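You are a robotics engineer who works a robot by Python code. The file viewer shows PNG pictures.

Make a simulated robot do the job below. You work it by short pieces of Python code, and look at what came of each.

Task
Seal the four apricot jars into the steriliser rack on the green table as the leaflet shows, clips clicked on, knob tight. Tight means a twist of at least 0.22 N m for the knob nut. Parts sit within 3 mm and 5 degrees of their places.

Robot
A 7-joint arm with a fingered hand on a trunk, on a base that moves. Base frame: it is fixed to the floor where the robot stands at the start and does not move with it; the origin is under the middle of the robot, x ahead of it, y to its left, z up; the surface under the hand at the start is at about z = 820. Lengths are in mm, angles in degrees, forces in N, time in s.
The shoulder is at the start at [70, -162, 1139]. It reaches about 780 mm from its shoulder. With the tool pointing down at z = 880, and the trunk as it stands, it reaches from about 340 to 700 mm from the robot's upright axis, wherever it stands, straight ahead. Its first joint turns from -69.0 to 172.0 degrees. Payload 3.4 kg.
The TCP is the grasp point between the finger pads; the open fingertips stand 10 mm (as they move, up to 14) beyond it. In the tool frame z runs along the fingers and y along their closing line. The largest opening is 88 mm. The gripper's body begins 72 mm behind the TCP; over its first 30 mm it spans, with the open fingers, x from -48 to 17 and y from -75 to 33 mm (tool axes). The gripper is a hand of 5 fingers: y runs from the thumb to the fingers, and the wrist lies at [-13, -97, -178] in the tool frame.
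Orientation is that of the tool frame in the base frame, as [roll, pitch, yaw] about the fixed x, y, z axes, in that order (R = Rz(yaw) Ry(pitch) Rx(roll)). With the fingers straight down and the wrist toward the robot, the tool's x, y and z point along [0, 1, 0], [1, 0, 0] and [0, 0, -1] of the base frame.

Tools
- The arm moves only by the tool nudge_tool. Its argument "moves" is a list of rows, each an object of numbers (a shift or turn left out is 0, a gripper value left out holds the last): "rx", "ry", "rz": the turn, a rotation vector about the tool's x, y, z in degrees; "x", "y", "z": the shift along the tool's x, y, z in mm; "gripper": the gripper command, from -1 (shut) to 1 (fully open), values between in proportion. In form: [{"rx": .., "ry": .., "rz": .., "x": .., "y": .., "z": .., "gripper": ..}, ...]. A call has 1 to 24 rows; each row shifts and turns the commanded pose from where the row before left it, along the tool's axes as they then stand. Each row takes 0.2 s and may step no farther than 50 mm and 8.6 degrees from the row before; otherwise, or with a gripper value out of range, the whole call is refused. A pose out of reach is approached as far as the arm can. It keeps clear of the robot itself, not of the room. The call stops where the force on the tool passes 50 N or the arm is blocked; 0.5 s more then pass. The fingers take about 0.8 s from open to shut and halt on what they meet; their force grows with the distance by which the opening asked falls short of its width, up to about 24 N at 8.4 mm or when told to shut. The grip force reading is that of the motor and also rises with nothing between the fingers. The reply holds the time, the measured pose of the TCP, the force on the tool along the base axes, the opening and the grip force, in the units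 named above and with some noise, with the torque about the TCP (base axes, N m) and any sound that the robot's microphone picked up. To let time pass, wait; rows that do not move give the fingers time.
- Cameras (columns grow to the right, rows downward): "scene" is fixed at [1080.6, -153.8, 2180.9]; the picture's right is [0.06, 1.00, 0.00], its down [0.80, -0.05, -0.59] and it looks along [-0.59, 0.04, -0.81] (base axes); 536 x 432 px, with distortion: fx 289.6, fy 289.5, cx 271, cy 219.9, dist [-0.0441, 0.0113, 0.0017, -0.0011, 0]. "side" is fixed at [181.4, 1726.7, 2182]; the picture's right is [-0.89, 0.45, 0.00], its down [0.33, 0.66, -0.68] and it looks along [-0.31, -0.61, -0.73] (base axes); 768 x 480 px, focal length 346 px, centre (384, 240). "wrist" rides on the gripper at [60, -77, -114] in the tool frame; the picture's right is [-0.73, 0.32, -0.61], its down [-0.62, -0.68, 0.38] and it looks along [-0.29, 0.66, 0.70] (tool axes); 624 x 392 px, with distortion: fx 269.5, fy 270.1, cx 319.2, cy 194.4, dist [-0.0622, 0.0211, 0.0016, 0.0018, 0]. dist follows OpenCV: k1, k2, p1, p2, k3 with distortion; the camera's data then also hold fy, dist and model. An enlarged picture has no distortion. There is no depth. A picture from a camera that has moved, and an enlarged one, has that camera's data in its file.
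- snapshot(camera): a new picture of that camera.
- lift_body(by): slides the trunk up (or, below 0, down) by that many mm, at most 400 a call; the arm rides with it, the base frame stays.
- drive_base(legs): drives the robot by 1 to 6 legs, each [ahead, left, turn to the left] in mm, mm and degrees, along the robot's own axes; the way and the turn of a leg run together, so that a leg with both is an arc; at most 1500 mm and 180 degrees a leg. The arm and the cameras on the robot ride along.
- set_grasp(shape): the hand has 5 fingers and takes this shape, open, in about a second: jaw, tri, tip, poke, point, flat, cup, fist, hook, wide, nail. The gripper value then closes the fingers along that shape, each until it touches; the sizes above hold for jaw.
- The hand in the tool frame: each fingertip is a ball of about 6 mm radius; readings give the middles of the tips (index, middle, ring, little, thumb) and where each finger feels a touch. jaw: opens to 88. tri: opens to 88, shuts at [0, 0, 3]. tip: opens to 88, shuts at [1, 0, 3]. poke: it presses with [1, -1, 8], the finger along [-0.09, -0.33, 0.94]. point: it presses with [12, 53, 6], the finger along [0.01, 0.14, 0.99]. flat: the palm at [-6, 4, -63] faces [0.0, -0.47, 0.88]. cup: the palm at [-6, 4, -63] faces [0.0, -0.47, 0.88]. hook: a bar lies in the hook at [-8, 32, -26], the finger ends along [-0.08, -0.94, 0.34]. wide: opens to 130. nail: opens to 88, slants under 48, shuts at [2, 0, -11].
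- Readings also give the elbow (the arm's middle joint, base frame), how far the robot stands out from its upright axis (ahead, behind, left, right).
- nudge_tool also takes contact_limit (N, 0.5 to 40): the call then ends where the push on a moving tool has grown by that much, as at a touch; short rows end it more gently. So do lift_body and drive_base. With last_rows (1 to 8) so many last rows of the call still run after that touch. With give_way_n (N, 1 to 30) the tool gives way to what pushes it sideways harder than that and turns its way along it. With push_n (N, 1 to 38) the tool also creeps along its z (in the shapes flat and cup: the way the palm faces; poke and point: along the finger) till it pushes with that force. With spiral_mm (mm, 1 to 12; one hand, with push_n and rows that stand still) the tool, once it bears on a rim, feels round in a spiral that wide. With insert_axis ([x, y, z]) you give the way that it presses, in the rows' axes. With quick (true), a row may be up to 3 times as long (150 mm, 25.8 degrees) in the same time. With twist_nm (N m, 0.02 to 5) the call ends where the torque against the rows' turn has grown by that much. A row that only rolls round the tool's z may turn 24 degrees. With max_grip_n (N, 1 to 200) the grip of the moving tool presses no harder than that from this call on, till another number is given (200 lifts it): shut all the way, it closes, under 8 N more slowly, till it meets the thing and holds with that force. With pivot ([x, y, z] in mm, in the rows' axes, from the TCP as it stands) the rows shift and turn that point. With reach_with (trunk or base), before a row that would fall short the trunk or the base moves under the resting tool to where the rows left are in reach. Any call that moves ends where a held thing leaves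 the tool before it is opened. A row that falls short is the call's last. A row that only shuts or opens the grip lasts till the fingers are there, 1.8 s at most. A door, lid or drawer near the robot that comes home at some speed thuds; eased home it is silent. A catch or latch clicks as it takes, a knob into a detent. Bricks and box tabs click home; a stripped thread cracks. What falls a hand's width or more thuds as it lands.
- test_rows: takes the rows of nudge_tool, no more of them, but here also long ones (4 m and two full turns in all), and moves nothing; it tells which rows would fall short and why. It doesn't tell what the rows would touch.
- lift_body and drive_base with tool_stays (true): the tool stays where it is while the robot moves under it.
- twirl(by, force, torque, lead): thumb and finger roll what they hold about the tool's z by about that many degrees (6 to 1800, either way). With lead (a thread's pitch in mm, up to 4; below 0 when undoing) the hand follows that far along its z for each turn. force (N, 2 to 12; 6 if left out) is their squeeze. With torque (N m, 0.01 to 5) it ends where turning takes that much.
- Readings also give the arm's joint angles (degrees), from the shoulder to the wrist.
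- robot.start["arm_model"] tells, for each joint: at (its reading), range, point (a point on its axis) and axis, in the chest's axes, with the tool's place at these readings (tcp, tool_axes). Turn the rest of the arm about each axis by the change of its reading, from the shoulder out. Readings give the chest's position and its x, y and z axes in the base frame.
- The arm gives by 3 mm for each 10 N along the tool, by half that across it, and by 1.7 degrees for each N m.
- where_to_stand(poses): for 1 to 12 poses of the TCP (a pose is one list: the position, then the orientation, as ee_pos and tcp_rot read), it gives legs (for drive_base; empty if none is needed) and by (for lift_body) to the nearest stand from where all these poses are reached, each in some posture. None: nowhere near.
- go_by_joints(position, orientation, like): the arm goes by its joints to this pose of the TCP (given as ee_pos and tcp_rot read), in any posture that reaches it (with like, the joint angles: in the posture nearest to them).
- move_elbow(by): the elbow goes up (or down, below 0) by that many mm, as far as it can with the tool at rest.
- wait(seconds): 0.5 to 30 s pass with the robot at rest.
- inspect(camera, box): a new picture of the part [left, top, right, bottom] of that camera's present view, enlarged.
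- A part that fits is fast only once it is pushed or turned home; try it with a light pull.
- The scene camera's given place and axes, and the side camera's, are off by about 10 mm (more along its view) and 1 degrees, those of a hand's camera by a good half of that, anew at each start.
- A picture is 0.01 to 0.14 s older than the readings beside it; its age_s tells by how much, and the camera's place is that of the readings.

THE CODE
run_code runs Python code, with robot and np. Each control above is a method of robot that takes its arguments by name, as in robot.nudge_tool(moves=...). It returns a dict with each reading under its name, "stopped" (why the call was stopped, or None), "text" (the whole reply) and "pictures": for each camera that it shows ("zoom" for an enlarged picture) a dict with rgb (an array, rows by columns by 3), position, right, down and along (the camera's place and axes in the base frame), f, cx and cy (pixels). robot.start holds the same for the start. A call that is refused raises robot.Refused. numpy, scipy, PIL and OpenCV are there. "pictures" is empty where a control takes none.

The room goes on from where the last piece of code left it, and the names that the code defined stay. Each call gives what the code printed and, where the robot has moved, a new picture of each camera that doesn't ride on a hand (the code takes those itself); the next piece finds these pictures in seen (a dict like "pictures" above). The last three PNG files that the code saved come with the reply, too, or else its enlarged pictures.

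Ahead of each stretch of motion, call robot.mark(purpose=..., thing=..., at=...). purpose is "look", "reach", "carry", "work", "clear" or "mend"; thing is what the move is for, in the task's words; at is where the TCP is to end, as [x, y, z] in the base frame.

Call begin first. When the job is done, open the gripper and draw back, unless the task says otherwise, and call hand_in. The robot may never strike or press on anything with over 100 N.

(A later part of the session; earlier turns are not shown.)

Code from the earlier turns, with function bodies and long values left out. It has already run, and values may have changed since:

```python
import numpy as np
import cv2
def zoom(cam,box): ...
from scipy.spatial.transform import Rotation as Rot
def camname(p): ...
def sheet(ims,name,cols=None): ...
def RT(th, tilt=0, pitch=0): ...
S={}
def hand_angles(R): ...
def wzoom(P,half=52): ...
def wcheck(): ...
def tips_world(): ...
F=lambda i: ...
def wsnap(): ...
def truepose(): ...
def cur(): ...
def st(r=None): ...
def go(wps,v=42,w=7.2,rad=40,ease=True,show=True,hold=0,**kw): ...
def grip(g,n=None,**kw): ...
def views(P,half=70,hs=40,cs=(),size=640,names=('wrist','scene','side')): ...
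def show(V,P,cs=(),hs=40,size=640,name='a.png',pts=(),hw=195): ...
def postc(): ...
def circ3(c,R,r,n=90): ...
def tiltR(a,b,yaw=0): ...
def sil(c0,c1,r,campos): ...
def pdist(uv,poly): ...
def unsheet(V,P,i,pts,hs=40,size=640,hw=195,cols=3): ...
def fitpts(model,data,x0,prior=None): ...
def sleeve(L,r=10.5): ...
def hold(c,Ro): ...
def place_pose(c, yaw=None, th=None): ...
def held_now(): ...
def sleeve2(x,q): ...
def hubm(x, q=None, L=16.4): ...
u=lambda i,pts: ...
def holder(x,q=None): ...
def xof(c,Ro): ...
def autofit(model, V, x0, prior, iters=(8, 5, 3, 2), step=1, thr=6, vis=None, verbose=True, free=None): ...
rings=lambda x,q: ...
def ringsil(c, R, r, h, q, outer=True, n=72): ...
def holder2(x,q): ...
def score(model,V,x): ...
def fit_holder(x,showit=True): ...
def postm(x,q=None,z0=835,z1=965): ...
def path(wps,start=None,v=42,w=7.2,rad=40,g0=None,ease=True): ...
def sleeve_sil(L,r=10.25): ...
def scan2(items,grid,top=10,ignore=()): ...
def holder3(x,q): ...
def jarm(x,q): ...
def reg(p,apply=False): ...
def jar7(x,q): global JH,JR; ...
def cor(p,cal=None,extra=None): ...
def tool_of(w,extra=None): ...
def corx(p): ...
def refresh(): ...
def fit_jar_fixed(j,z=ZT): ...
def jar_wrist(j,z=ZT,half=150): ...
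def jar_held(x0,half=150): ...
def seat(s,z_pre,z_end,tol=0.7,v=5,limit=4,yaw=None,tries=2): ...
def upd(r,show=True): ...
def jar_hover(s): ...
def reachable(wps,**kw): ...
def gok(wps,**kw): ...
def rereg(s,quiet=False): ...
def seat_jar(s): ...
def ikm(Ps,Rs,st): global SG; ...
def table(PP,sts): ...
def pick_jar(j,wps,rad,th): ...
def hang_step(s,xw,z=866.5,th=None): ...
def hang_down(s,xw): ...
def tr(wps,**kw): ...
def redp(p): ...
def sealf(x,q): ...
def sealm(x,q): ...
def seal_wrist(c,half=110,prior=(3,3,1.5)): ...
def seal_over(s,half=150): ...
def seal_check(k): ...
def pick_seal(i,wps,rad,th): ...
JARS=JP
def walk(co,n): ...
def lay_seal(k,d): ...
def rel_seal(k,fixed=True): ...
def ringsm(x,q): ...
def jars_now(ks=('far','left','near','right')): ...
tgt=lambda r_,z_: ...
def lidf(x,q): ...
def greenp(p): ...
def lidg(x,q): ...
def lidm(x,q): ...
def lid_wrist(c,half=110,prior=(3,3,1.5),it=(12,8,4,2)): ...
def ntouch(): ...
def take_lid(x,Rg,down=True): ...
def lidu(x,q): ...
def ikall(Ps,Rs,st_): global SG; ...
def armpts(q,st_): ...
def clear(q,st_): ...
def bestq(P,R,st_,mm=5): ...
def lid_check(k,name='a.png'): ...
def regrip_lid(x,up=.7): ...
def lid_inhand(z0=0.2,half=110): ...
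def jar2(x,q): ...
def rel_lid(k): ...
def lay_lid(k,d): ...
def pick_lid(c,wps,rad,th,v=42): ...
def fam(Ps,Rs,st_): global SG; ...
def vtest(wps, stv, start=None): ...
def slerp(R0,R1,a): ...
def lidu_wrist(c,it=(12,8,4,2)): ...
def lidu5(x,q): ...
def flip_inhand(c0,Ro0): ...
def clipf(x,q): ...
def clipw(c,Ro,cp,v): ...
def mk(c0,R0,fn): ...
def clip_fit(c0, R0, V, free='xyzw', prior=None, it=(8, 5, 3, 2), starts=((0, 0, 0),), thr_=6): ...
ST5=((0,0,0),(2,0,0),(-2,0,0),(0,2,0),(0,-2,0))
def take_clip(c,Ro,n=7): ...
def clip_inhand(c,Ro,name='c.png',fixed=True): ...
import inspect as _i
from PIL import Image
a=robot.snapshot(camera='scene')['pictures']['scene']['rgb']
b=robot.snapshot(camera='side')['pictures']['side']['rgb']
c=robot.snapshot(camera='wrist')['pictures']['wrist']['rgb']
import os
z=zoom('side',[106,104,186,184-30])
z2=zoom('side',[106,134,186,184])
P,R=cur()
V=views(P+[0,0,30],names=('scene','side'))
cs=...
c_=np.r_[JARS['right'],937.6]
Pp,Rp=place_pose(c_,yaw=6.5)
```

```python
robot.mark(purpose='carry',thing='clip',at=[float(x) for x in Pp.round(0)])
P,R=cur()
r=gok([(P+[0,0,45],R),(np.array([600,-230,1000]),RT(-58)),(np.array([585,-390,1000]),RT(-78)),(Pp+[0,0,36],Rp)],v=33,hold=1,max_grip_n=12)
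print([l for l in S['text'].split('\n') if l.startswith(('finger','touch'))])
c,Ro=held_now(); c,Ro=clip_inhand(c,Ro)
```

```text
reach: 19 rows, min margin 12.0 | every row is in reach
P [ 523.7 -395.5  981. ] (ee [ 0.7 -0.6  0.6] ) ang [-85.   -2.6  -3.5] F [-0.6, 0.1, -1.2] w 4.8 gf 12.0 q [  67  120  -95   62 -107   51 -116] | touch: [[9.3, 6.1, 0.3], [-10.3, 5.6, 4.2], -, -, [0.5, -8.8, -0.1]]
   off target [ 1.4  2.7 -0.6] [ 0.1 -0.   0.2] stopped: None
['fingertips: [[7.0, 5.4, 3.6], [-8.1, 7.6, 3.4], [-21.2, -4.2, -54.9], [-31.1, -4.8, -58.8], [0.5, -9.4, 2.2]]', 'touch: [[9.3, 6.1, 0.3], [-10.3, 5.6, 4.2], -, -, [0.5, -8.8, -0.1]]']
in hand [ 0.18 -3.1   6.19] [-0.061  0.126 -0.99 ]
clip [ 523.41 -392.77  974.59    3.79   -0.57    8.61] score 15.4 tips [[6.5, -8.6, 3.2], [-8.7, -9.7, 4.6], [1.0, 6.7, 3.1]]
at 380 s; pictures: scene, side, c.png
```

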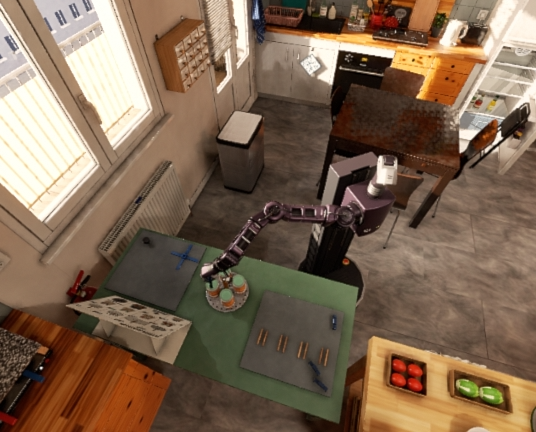

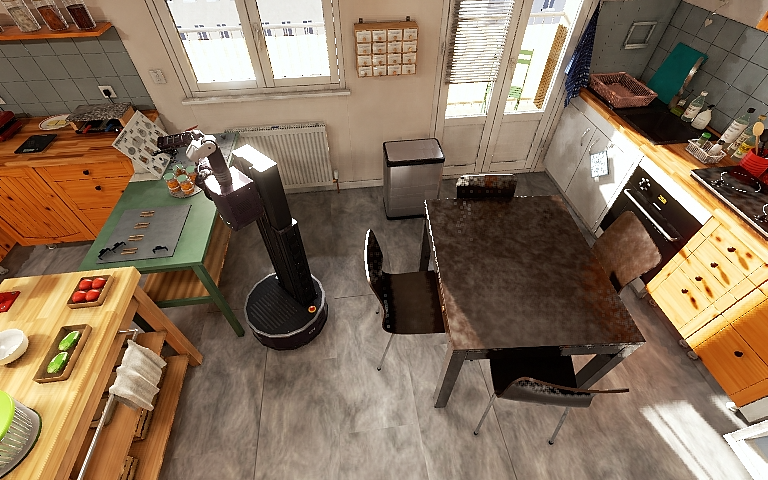

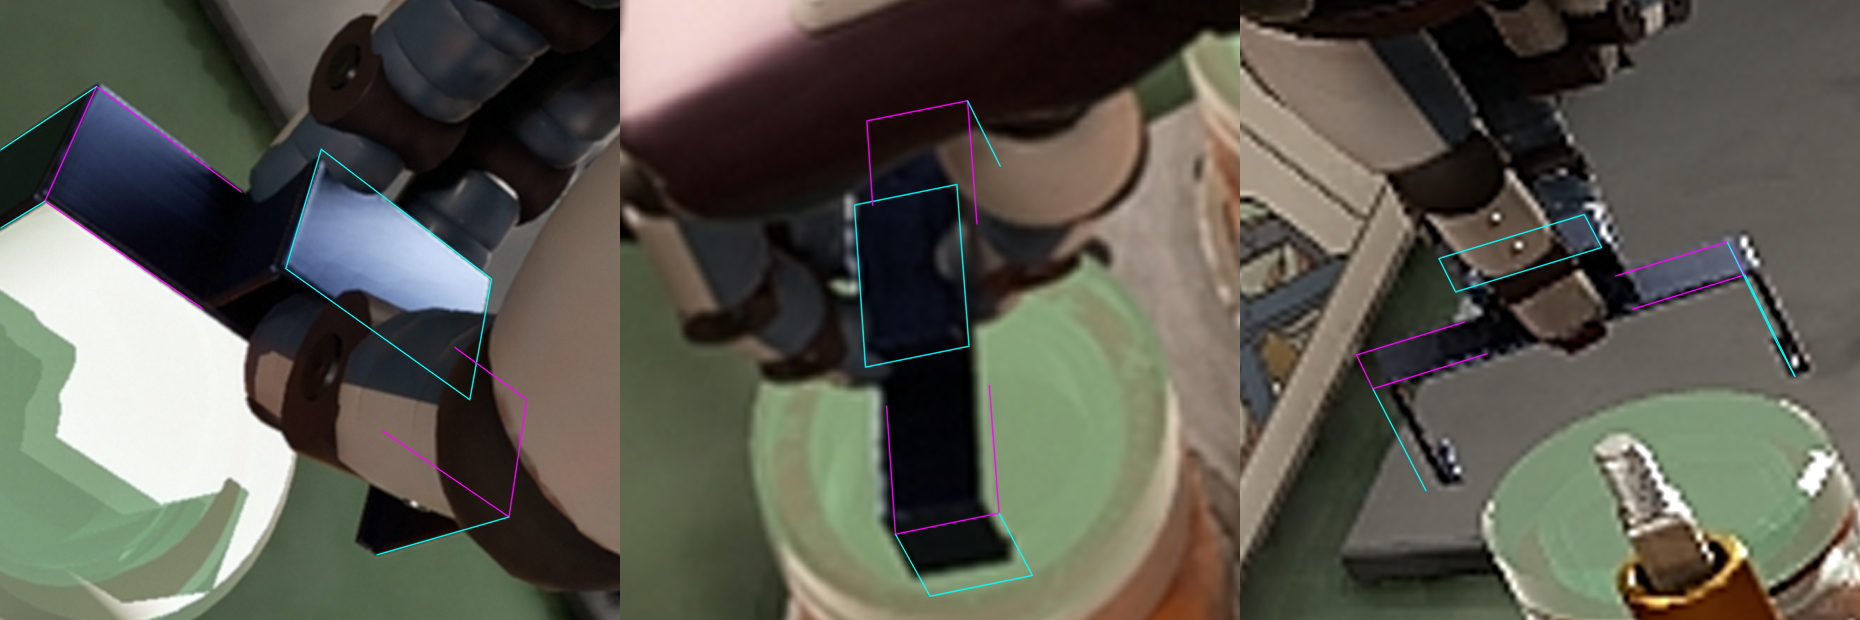

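```python
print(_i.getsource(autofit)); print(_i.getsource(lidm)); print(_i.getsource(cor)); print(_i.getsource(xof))
w=wzoom(c,150); V=[w]+views(c-[0,0,15],names=('scene','side'))
for nm,VV in (('fixed',V[1:]),('all',V)):
    c2,R2,sc,cv=clip_fit(c+[-1.5,-1,0],Ro,VV,prior=[3,3,2,5,5,5],starts=ST5); print(nm,xof(c2,R2).round(2),round(sc,1))
    if nm=='fixed': cf,Rf,cvf=c2,R2,cv
s=JARS['right']
xs=autofit(lidm,V[1:],[*s,935.3,0,0],[3,3,3,4,4],iters=(8,4,2),thr=3); xw=autofit(lidm,V[:1],xs,[3,3,.5,1,1],iters=(12,8,4,2),thr=3)
show(V,c-[0,0,15],lambda z:cvf(z)+list(lidm(xs,cor(z)).values()),hs=70,size=660,hw=200,name='a.png')
```

```text
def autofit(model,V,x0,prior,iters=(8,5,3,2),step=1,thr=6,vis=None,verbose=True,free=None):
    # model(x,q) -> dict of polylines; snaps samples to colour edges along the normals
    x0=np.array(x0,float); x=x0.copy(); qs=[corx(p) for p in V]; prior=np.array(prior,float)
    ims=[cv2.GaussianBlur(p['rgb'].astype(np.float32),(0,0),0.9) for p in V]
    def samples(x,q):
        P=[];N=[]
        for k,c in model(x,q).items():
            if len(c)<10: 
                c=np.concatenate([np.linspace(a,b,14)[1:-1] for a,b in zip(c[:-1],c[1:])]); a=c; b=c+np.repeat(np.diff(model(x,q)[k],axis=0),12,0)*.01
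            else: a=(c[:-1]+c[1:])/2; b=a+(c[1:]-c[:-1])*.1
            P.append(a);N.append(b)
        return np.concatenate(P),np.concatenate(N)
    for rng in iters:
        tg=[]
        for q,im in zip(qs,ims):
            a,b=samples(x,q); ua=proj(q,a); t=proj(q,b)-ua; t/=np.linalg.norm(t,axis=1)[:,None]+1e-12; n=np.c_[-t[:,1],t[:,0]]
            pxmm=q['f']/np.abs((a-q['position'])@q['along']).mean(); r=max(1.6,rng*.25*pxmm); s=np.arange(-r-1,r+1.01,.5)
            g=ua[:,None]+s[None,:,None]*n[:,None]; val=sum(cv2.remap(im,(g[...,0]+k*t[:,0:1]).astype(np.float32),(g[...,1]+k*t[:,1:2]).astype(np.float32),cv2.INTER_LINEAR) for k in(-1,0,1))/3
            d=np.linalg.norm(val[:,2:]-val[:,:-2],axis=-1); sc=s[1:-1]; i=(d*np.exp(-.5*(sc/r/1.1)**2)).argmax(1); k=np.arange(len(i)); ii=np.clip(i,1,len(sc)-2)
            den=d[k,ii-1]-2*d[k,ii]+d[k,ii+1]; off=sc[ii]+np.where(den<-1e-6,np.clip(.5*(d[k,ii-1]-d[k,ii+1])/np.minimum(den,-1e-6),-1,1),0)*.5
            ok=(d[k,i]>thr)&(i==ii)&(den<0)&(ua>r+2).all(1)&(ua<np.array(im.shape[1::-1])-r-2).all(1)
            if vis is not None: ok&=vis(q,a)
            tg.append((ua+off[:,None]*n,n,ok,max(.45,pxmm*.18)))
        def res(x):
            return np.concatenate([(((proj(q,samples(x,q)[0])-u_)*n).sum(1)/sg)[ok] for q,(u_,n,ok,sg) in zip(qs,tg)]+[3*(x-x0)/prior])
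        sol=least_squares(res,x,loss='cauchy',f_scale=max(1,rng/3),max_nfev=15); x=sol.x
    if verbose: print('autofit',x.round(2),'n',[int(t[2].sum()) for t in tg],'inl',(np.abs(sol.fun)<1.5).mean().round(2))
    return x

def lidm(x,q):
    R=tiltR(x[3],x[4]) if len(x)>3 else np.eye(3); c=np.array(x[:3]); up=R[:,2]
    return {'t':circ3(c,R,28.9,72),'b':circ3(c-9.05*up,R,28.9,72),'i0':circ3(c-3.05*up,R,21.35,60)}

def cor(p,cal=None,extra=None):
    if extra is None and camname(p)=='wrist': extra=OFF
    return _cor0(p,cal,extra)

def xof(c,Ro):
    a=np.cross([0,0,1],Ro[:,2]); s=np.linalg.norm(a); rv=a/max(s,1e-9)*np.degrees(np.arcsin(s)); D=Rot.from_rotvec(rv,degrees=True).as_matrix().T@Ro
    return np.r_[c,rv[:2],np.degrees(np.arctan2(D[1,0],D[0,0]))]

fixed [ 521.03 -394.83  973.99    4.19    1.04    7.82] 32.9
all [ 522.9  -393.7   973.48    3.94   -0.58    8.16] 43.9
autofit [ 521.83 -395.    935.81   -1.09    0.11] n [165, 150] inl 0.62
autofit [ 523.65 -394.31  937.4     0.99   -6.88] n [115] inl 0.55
at 380 s; pictures: a.png
```

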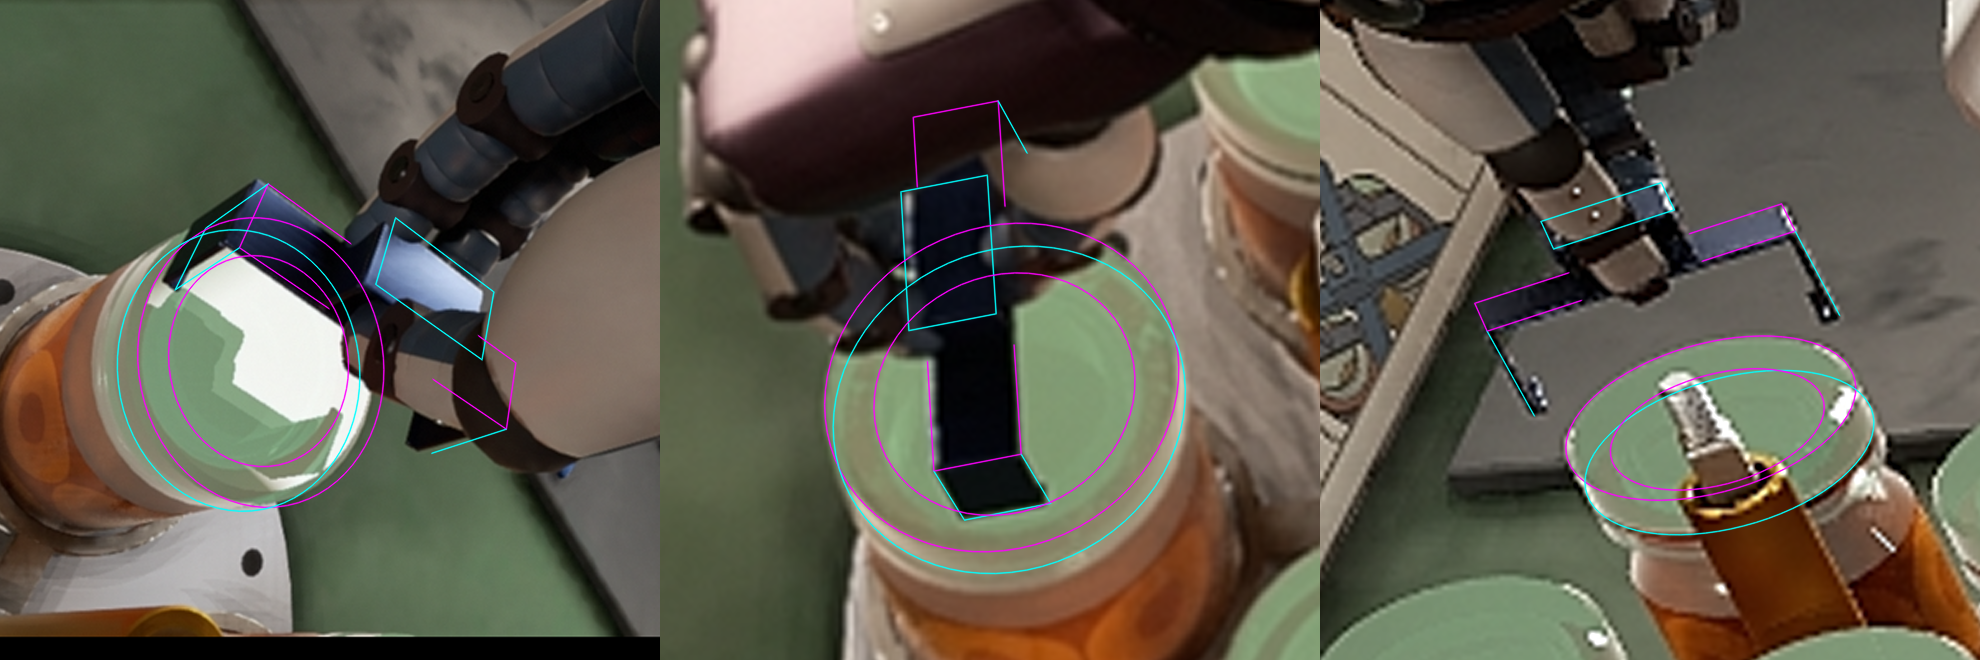

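```python
hold(cf,Rf); tgt=np.array([521.8,-395.4])
Pp,Rp=place_pose(np.r_[tgt,961],yaw=6.5); print(Pp,hand_angles(Rp))
r=gok([(Pp,Rp)],v=5,hold=1,contact_limit=3)
def clip_meas(k,name='a.png',lid=True):
    c,Ro=held_now(); w=wzoom(c,150); V=[w]+views(np.r_[c[:2],max(935,c[2]-12)],names=('scene','side'))
    c2,R2,sc,cv=clip_fit(c,Ro,V[1:],prior=[3,3,2,4,4,4],starts=ST5); print('clip',xof(c2,R2).round(2),round(sc,1),'moved in hand',(c2-c).round(1))
    xs=autofit(lidm,V[1:],[*JARS[k],935.8,0,0],[3,3,1,1,1],iters=(8,4,2),thr=3)
    print('feet vs lid',(c2-19*R2[:,2]-xs[:3]).round(2),'top vs lid',(c2-xs[:3]).round(2))
    show(V,np.r_[c[:2],c[2]-10],lambda z:cv(z)+([lidm(xs,cor(z))['t']] if lid else []) if camname(z)!='wrist' else [],hs=60,size=660,hw=190,name=name)
    return c2,R2,xs
c2,R2,xs=clip_meas('right')
```

```text
in hand [-2.34 -1.29  7.02] [-0.034  0.136 -0.99 ]
[ 524.38924829 -395.57933094  968.05221658] [-86.4  -2.   -7.8]
  reach: 4 rows, min margin 27.0 | every row is in reach
P [ 522.8 -397.   969.4] (ee [ 0.2 -0.7  0.7] ) ang [-86.5  -1.8  -7.8] F [-0.7, 0.3, -0.2] w 5.0 gf 12.1 q [  66  120  -99   67 -114   48 -105] | touch: [[8.1, 5.3, 0.7], [-9.9, 5.8, 3.6], -, -, [0.7, -8.5, 0.0]]
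   off target [-1.6 -1.5  1.3] [ 0.  -0.2 -0.1] stopped: None
clip [ 520.74 -394.73  962.96   -3.7    -1.71    5.01] 35.6 moved in hand [0.5 2.1 0.6]
autofit [ 521.82 -394.96  935.84   -0.97   -0.09] n [148, 151] inl 0.58
feet vs lid [-0.51 -0.99  8.18] top vs lid [-1.08  0.23 27.13]
at 381 s; pictures: scene, side, a.png
```

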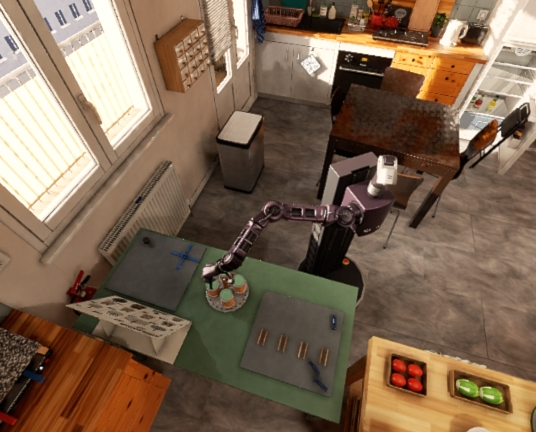

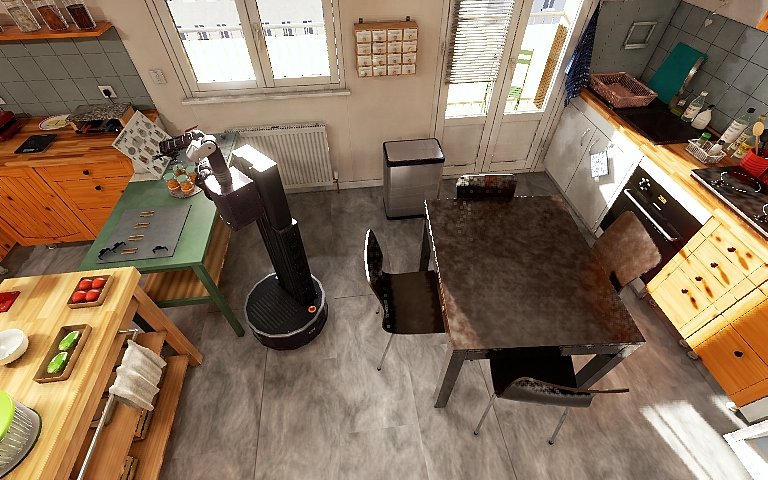

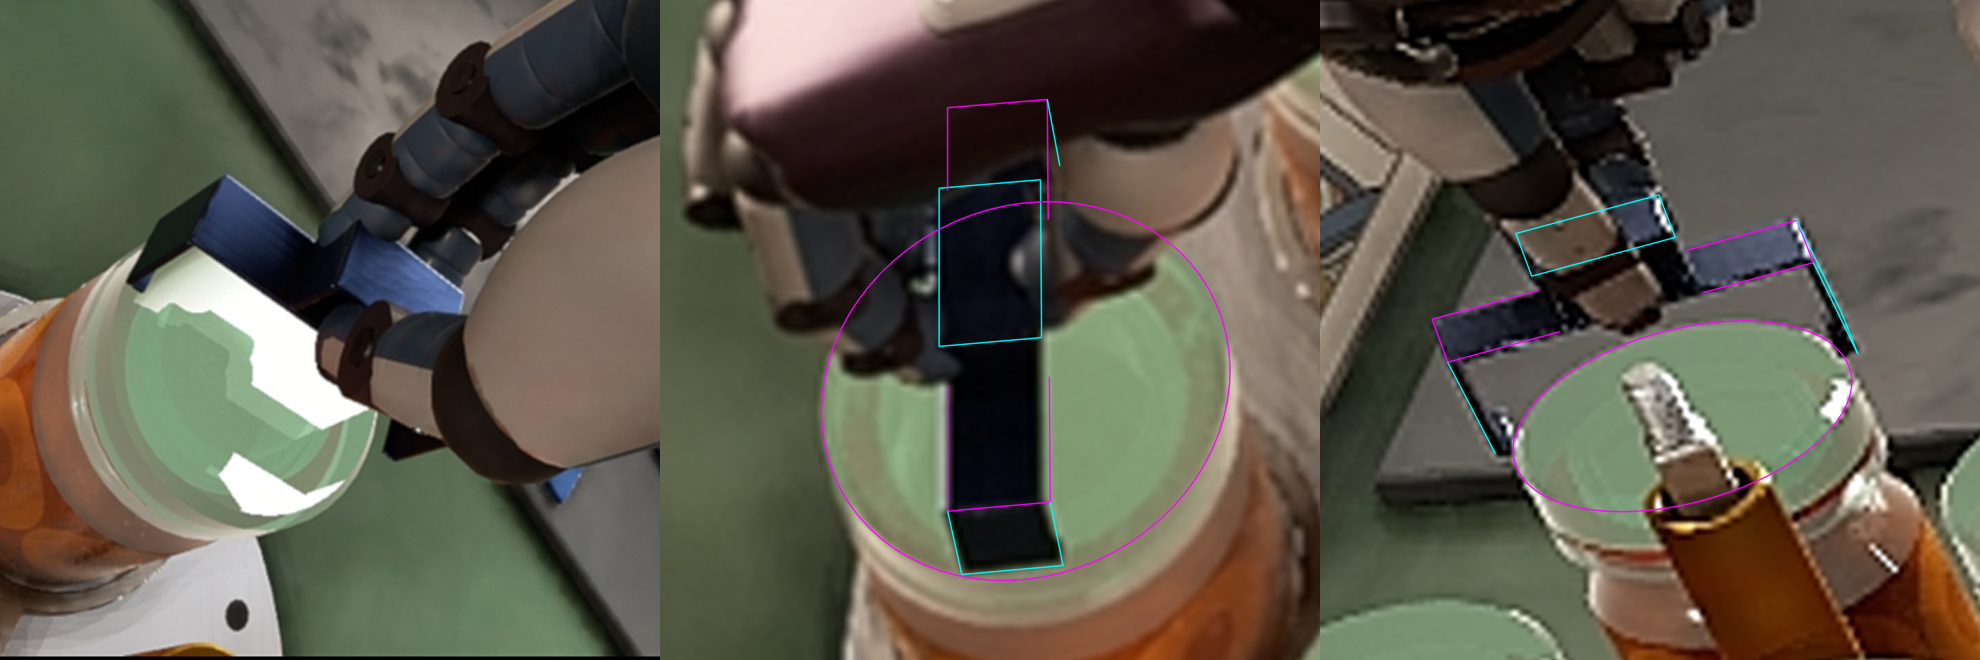

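```python
w=wzoom(c2,130); c,Ro=held_now()
res=[]
for R_ in (Ro,R2):
    c3,R3,sc,cv=clip_fit(c2+[1.5,1,0],R_,[w],prior=[4,4,3,6,6,6],starts=ST5); print(xof(c3,R3).round(2),round(sc,1)); res.append((sc,c3,R3,cv))
sc,c3,R3,cv=max(res,key=lambda a:a[0])
show([w],c3-[0,0,5],cv,size=1100,hw=260,name='a.png')
```

```text
[ 522.83 -394.79  963.02    0.31   -1.54    7.44] 15.4
[ 522.82 -394.79  963.03    0.31   -1.55    7.45] 15.4
at 381 s; pictures: none, as the robot has not moved
```

View /workdir/runs/start0/a.png

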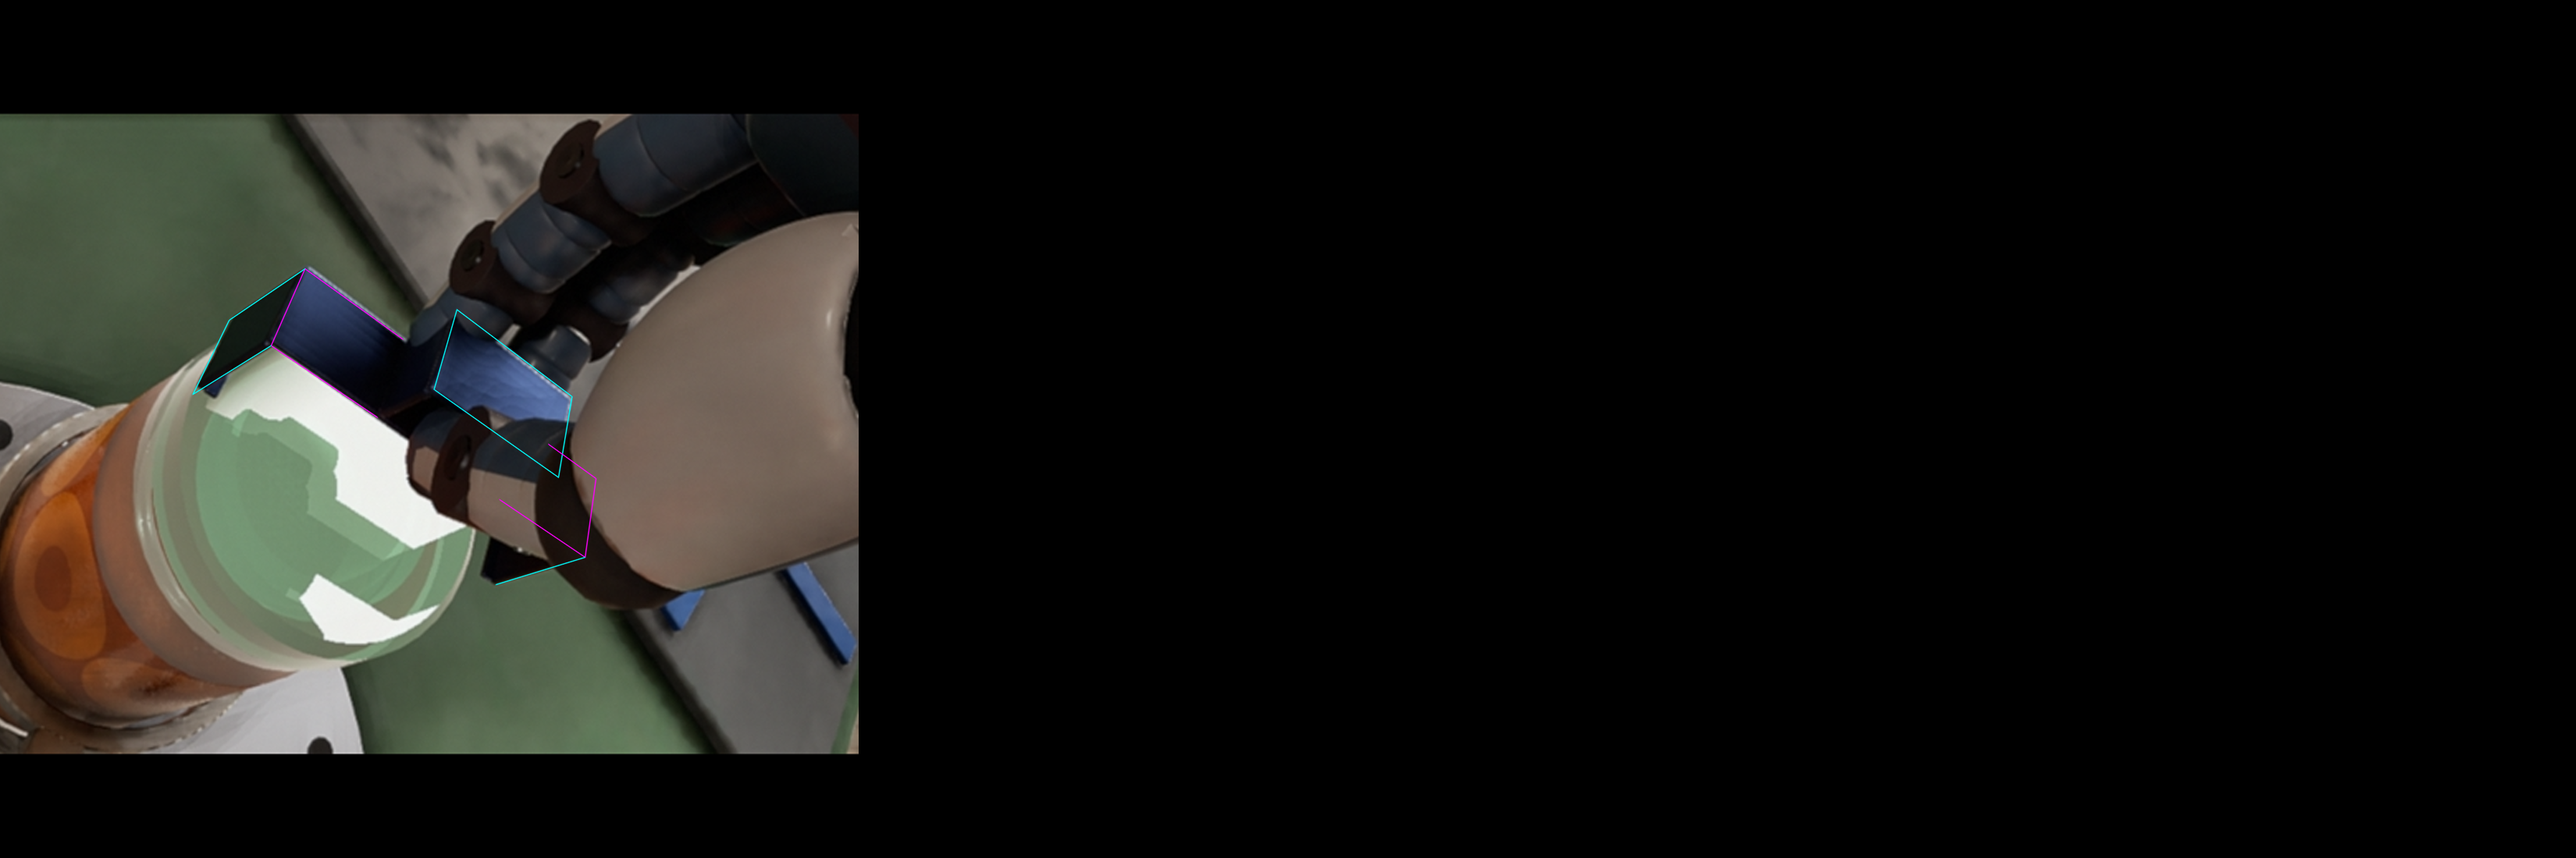

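```python
hold(c2+[0,-.3,0],R3)
P1,R1=place_pose(np.r_[521.7,-395.3,957],yaw=6.5); P2=P1+[0,0,-20.5]
r=go([(P1,R1),(P2,R1)],v=3,rad=2,hold=1,contact_limit=3); print(r['text'].split('\n')[-3:])
c2,R2,xs=clip_meas('right')
```

```text
in hand [-1.71 -2.99  6.12] [-0.057  0.139 -0.989]
P [ 524.5 -395.9  948.3] (ee [ 1.   0.3 -0.6] ) ang [-87.4  -3.3  -8.2] F [0.1, 0.1, 0.0] w 5.5 gf 12.2 q [  68  118 -103   66 -117   48 -101] | touch: [[8.5, 5.3, 1.2], [-8.6, 6.1, 4.2], -, -, [0.2, -8.1, 0.0]] | stopped in row 10: the force on the tool changed by as much as was asked; the commanded pose now lies on the row's line, as far along as the tool got
   off target [0.7 1.4 5.4] [-0.2 -0.1 -0.1] stopped: stopped in row 10: the force on the tool changed by as much as was asked; the commanded pose now lies on the row's line, as far along as the tool got
['chest position: [215.7, 324.6, 1172.1]', 'chest axes: [[0.9319, 0.3626, 0.0009], [-0.3626, 0.9319, 0.0029], [0.0002, -0.0031, 1.0]]', "stopped in row 10: the force on the tool changed by as much as was asked; the commanded pose now lies on the row's line, as far along as the tool got"]
clip [ 523.17 -394.67  941.14   -2.71    1.27    0.73] 37.0 moved in hand [ 0.8 -0.8 -0.8]
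autofit [ 522.46 -395.16  935.34   -0.04   -0.15] n [129, 154] inl 0.48
feet vs lid [  0.29  -0.41 -13.17] top vs lid [0.71 0.49 5.8 ]
at 384 s; pictures: scene, side, a.png
```

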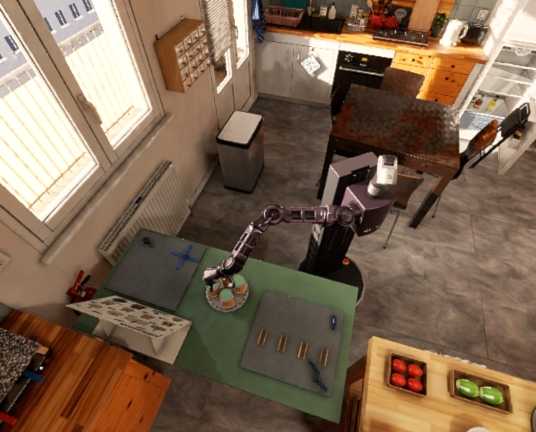

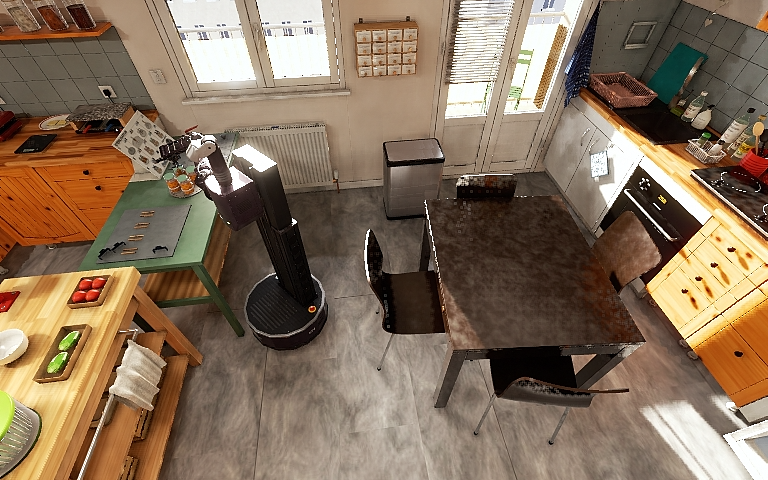

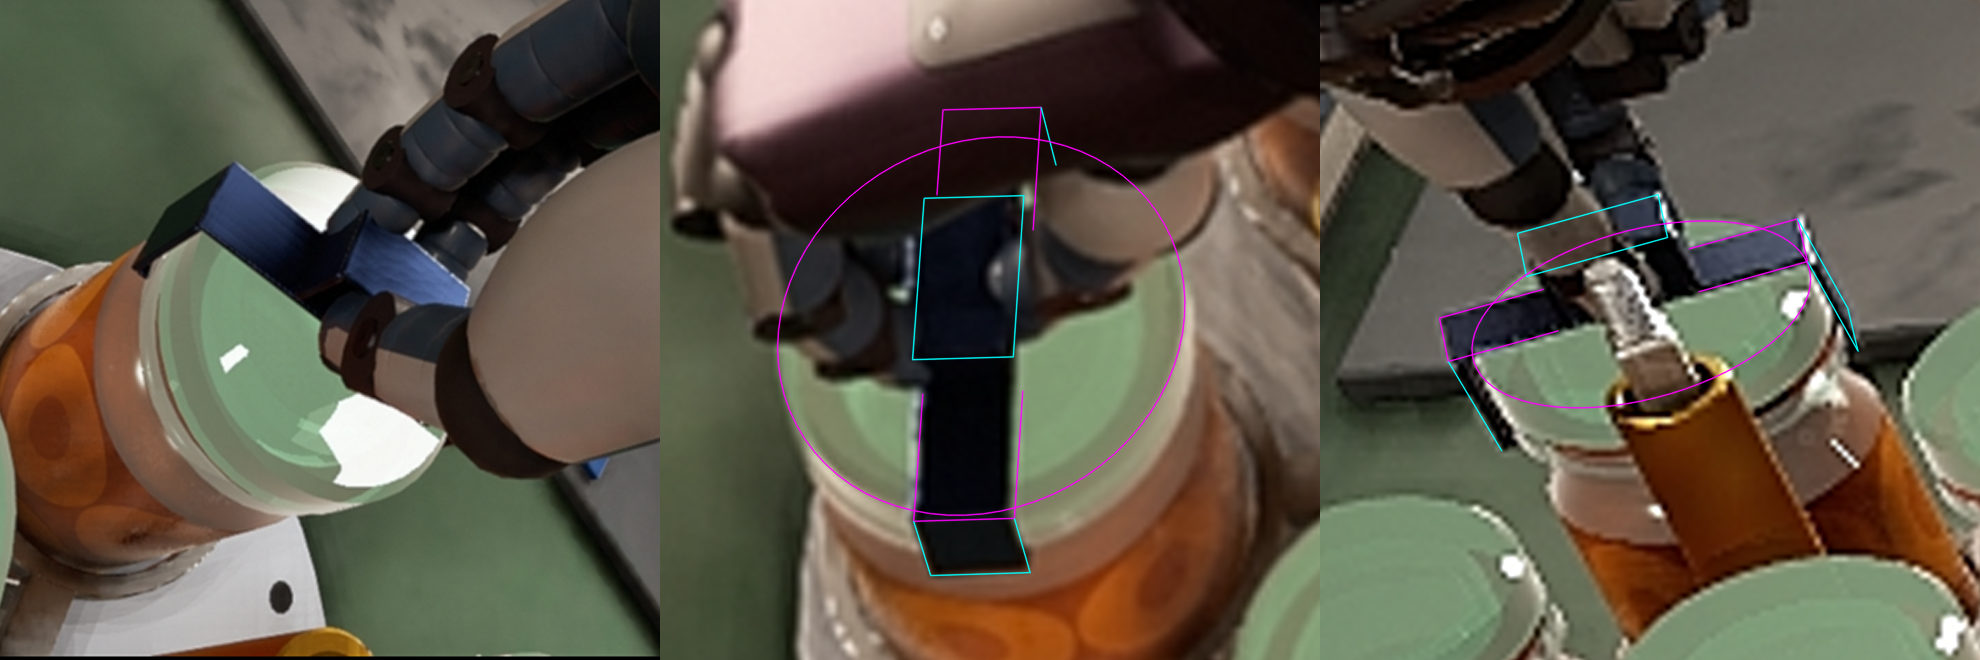

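```python
print(S['text'])
def clip_w(c,Ro,name='b.png'):
    w=wzoom(c,130); c3,R3,sc,cv=clip_fit(c,Ro,[w],prior=[4,4,3,6,6,6],starts=ST5); print('wrist',xof(c3,R3).round(2),round(sc,1))
    if name: sheet(show([w],c3-[0,0,5],cv,size=1000,hw=250,name=None),name,1)
    return c3,R3
c3,R3=clip_w(c2,R2)
```

```text
t: 383.8
ee_pos: [525.5, -395.6, 947.7]
tcp_rot: [171.7, 3.0, 2.3]
force: [0.1, 0.1, 0.0]
ft_torque: [0.01, 0.01, -0.02]
gripper_width: 5.5
grasp_force: 12.2
shape: tri
fingertips: [[7.1, 8.1, 2.9], [-8.1, 7.6, 3.4], [-21.2, -4.2, -54.9], [-31.1, -4.8, -58.8], [0.5, -9.4, 2.2]]
touch: [[8.5, 5.3, 1.2], [-8.6, 6.1, 4.2], -, -, [0.2, -8.1, 0.0]]
joint angles: [68.5, 117.5, -102.9, 65.5, -116.9, 47.9, -101.0]
elbow: [337.8, -102.8, 1209.4]
joints allow a turn about the tool's z of: [50.0, -30.0]
trunk travel left (down, up): [-658.0, 282.0]
robot x, y, heading: [216.5, 329.1, 21.2]
stands out: [261.0, 261.0, 261.0, 824.0]
chest position: [215.7, 324.6, 1172.1]
chest axes: [[0.9319, 0.3626, 0.0009], [-0.3626, 0.9319, 0.0029], [0.0002, -0.0031, 1.0]]
stopped in row 10: the force on the tool changed by as much as was asked; the commanded pose now lies on the row's line, as far along as the tool got
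wrist [ 524.46 -393.91  942.24   -0.37   -0.41    4.07] 14.8
at 384 s; pictures: b.png
```

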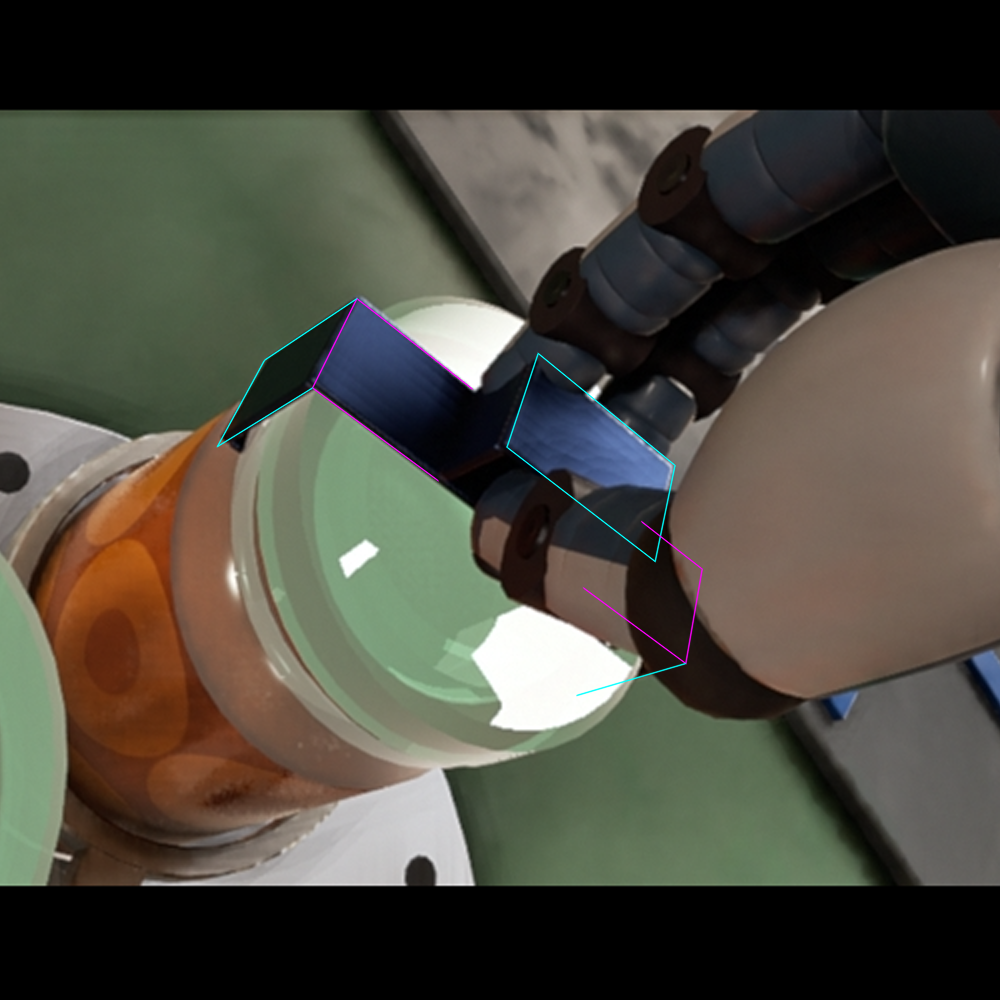

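```python
robot.mark(purpose='work',thing='clip',at=[524,-396,943])
print(tips_world()[[0,1,4]].round(1))
P,R=cur(); Rn=Rot.from_euler('z',3,degrees=True).as_matrix()@R
r=go([(P+[-.5,-.3,-2],Rn),(P+[-.5,-.3,-9],Rn)],v=1.5,rad=1,hold=2,contact_limit=16,max_grip_n=18); print(r['text'])
c2,R2,xs=clip_meas('right')
```

```text
[[ 531.8 -404.1  946.2]
 [ 516.6 -404.2  946.5]
 [ 524.5 -386.9  944.7]]
P [ 525.  -397.9  947.6] (ee [ 0.8 -0.2  0.7] ) ang [-84.1  -3.1  -8.3] F [-0.6, -0.9, 4.3] w 5.6 gf 18.2 q [  68  118 -104   66 -116   44 -104] | touch: [[6.1, 7.0, -0.5], [-13.5, 4.9, 4.5], -, -, [-1.5, -8.0, 2.0]] | stopped in row 9: the force on the tool changed by as much as was asked; the commanded pose now lies on the row's line, as far along as the tool got
   off target [ 0.9 -1.7  8.3] [-0.1 -0.2  0.3] stopped: stopped in row 9: the force on the tool changed by as much as was asked; the commanded pose now lies on the row's line, as far along as the tool got
t: 386.0
ee_pos: [525.8, -398.1, 948.3]
tcp_rot: [171.7, 3.0, 5.4]
force: [-0.6, -0.9, 4.3]
ft_torque: [0.04, 0.03, -0.03]
gripper_width: 5.6
grasp_force: 18.2
shape: tri
fingertips: [[5.2, 6.5, 3.2], [-10.4, 7.1, 2.7], [-21.2, -4.2, -54.9], [-31.1, -4.8, -58.8], [-0.8, -7.5, 1.0]]
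touch: [[6.1, 7.0, -0.5], [-13.5, 4.9, 4.5], -, -, [-1.5, -8.0, 2.0]]
joint angles: [68.5, 118.1, -103.8, 65.6, -116.1, 44.5, -103.7]
elbow: [337.7, -108.7, 1210.8]
joints allow a turn about the tool's z of: [50.0, -20.0]
trunk travel left (down, up): [-658.0, 282.0]
robot x, y, heading: [216.5, 329.1, 21.2]
stands out: [261.0, 261.0, 261.0, 824.0]
chest position: [216.0, 326.0, 1171.7]
chest axes: [[0.932, 0.3625, 0.0008], [-0.3625, 0.932, 0.0021], [0.0, -0.0023, 1.0]]
stopped in row 9: the force on the tool changed by as much as was asked; the commanded pose now lies on the row's line, as far along as the tool got
clip [ 520.54 -395.96  939.89   -3.58   -0.7     1.49] 36.7 moved in hand [-2.2  0.  -1.3]
autofit [ 521.99 -395.71  935.1    -1.83    0.32] n [126, 153] inl 0.44
feet vs lid [ -1.23  -1.44 -14.17] top vs lid [-1.46 -0.25  4.79]
at 386 s; pictures: scene, side, a.png
```

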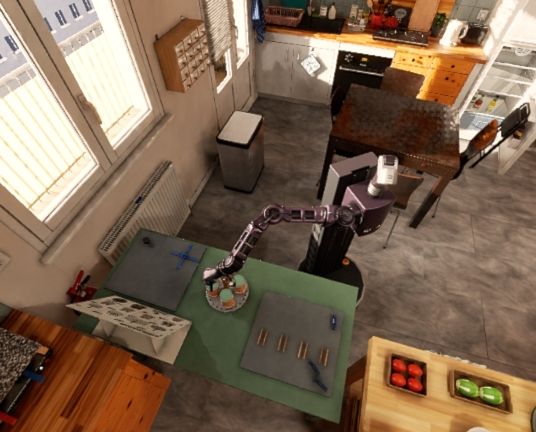

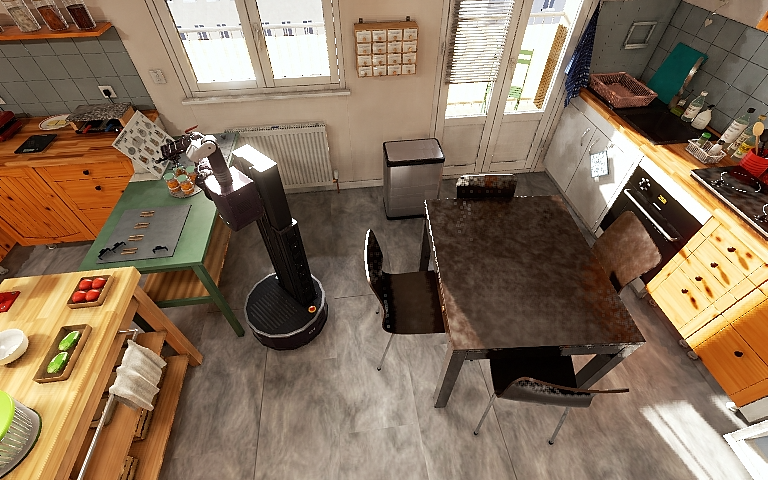

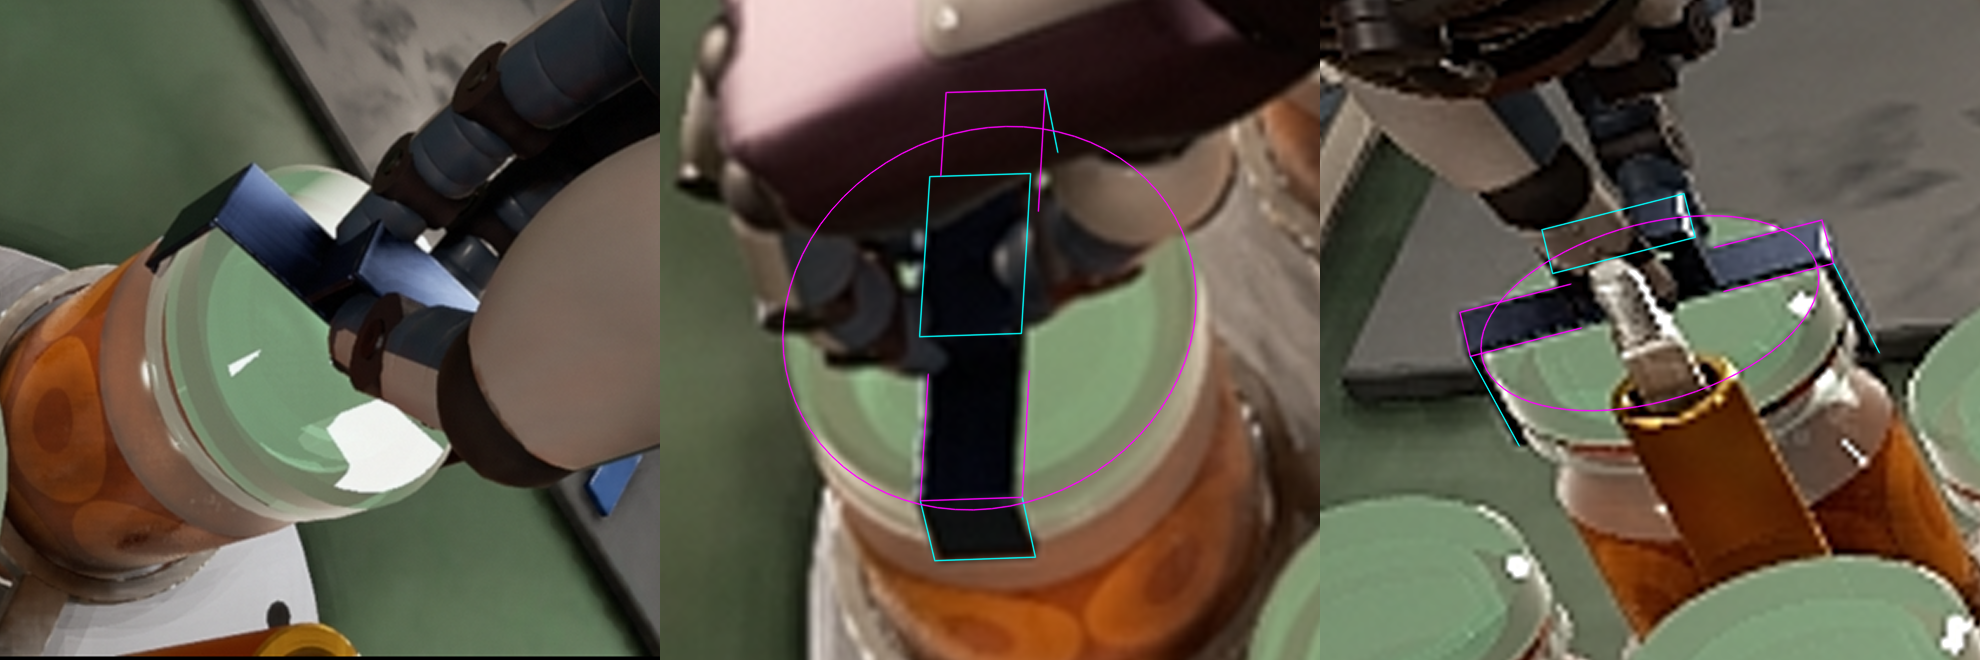

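```python
P,R=cur()
r=go([(P+[0,0.5,-13],R)],v=1.5,hold=2,contact_limit=24,max_grip_n=24); print(r['text'])
c2,R2,xs=clip_meas('right')
```

```text
P [ 524.4 -397.7  946.4] (ee [0.2 0.  0.5] ) ang [-84.4  -2.9  -8.4] F [0.4, 0.1, 7.1] w 4.5 gf 24.0 q [  68  118 -104   65 -116   44 -103] | touch: [[6.7, 6.1, 1.8], [-9.3, 5.4, 2.3], -, -, [-0.8, -6.5, -0.3]] | stopped in row 11: the force on the tool changed by as much as was asked; the commanded pose now lies on the row's line, as far along as the tool got
   off target [-0.6 -0.4 11.8] [-0.1 -0.2 -0.3] stopped: stopped in row 11: the force on the tool changed by as much as was asked; the commanded pose now lies on the row's line, as far along as the tool got
t: 388.8
ee_pos: [524.6, -397.7, 946.9]
tcp_rot: [171.4, 2.8, 5.1]
force: [0.4, 0.1, 7.1]
ft_torque: [-0.02, -0.01, -0.01]
gripper_width: 4.5
grasp_force: 24.0
shape: tri
fingertips: [[7.3, 6.2, 3.3], [-7.8, 5.1, 1.7], [-21.2, -4.2, -54.9], [-31.1, -4.8, -58.8], [-0.9, -7.1, 0.7]]
touch: [[6.7, 6.1, 1.8], [-9.3, 5.4, 2.3], -, -, [-0.8, -6.5, -0.3]]
joint angles: [68.0, 117.8, -104.2, 65.3, -116.0, 44.0, -102.9]
elbow: [334.3, -103.0, 1210.0]
joints allow a turn about the tool's z of: [50.0, -20.0]
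trunk travel left (down, up): [-658.0, 282.0]
robot x, y, heading: [216.5, 329.1, 21.2]
stands out: [261.0, 261.0, 261.0, 825.0]
chest position: [215.8, 326.5, 1171.6]
chest axes: [[0.932, 0.3625, 0.0009], [-0.3625, 0.932, 0.0017], [-0.0002, -0.0019, 1.0]]
stopped in row 11: the force on the tool changed by as much as was asked; the commanded pose now lies on the row's line, as far along as the tool got
clip [ 522.18 -396.33  940.68   -0.97    2.93    6.18] 36.9 moved in hand [-0.  -0.5  0.6]
autofit [ 522.07 -397.16  935.39   -0.12   -0.77] n [128, 157] inl 0.43
feet vs lid [ -0.87   0.5  -13.68] top vs lid [0.1  0.83 5.29]
at 389 s; pictures: scene, side, a.png
```

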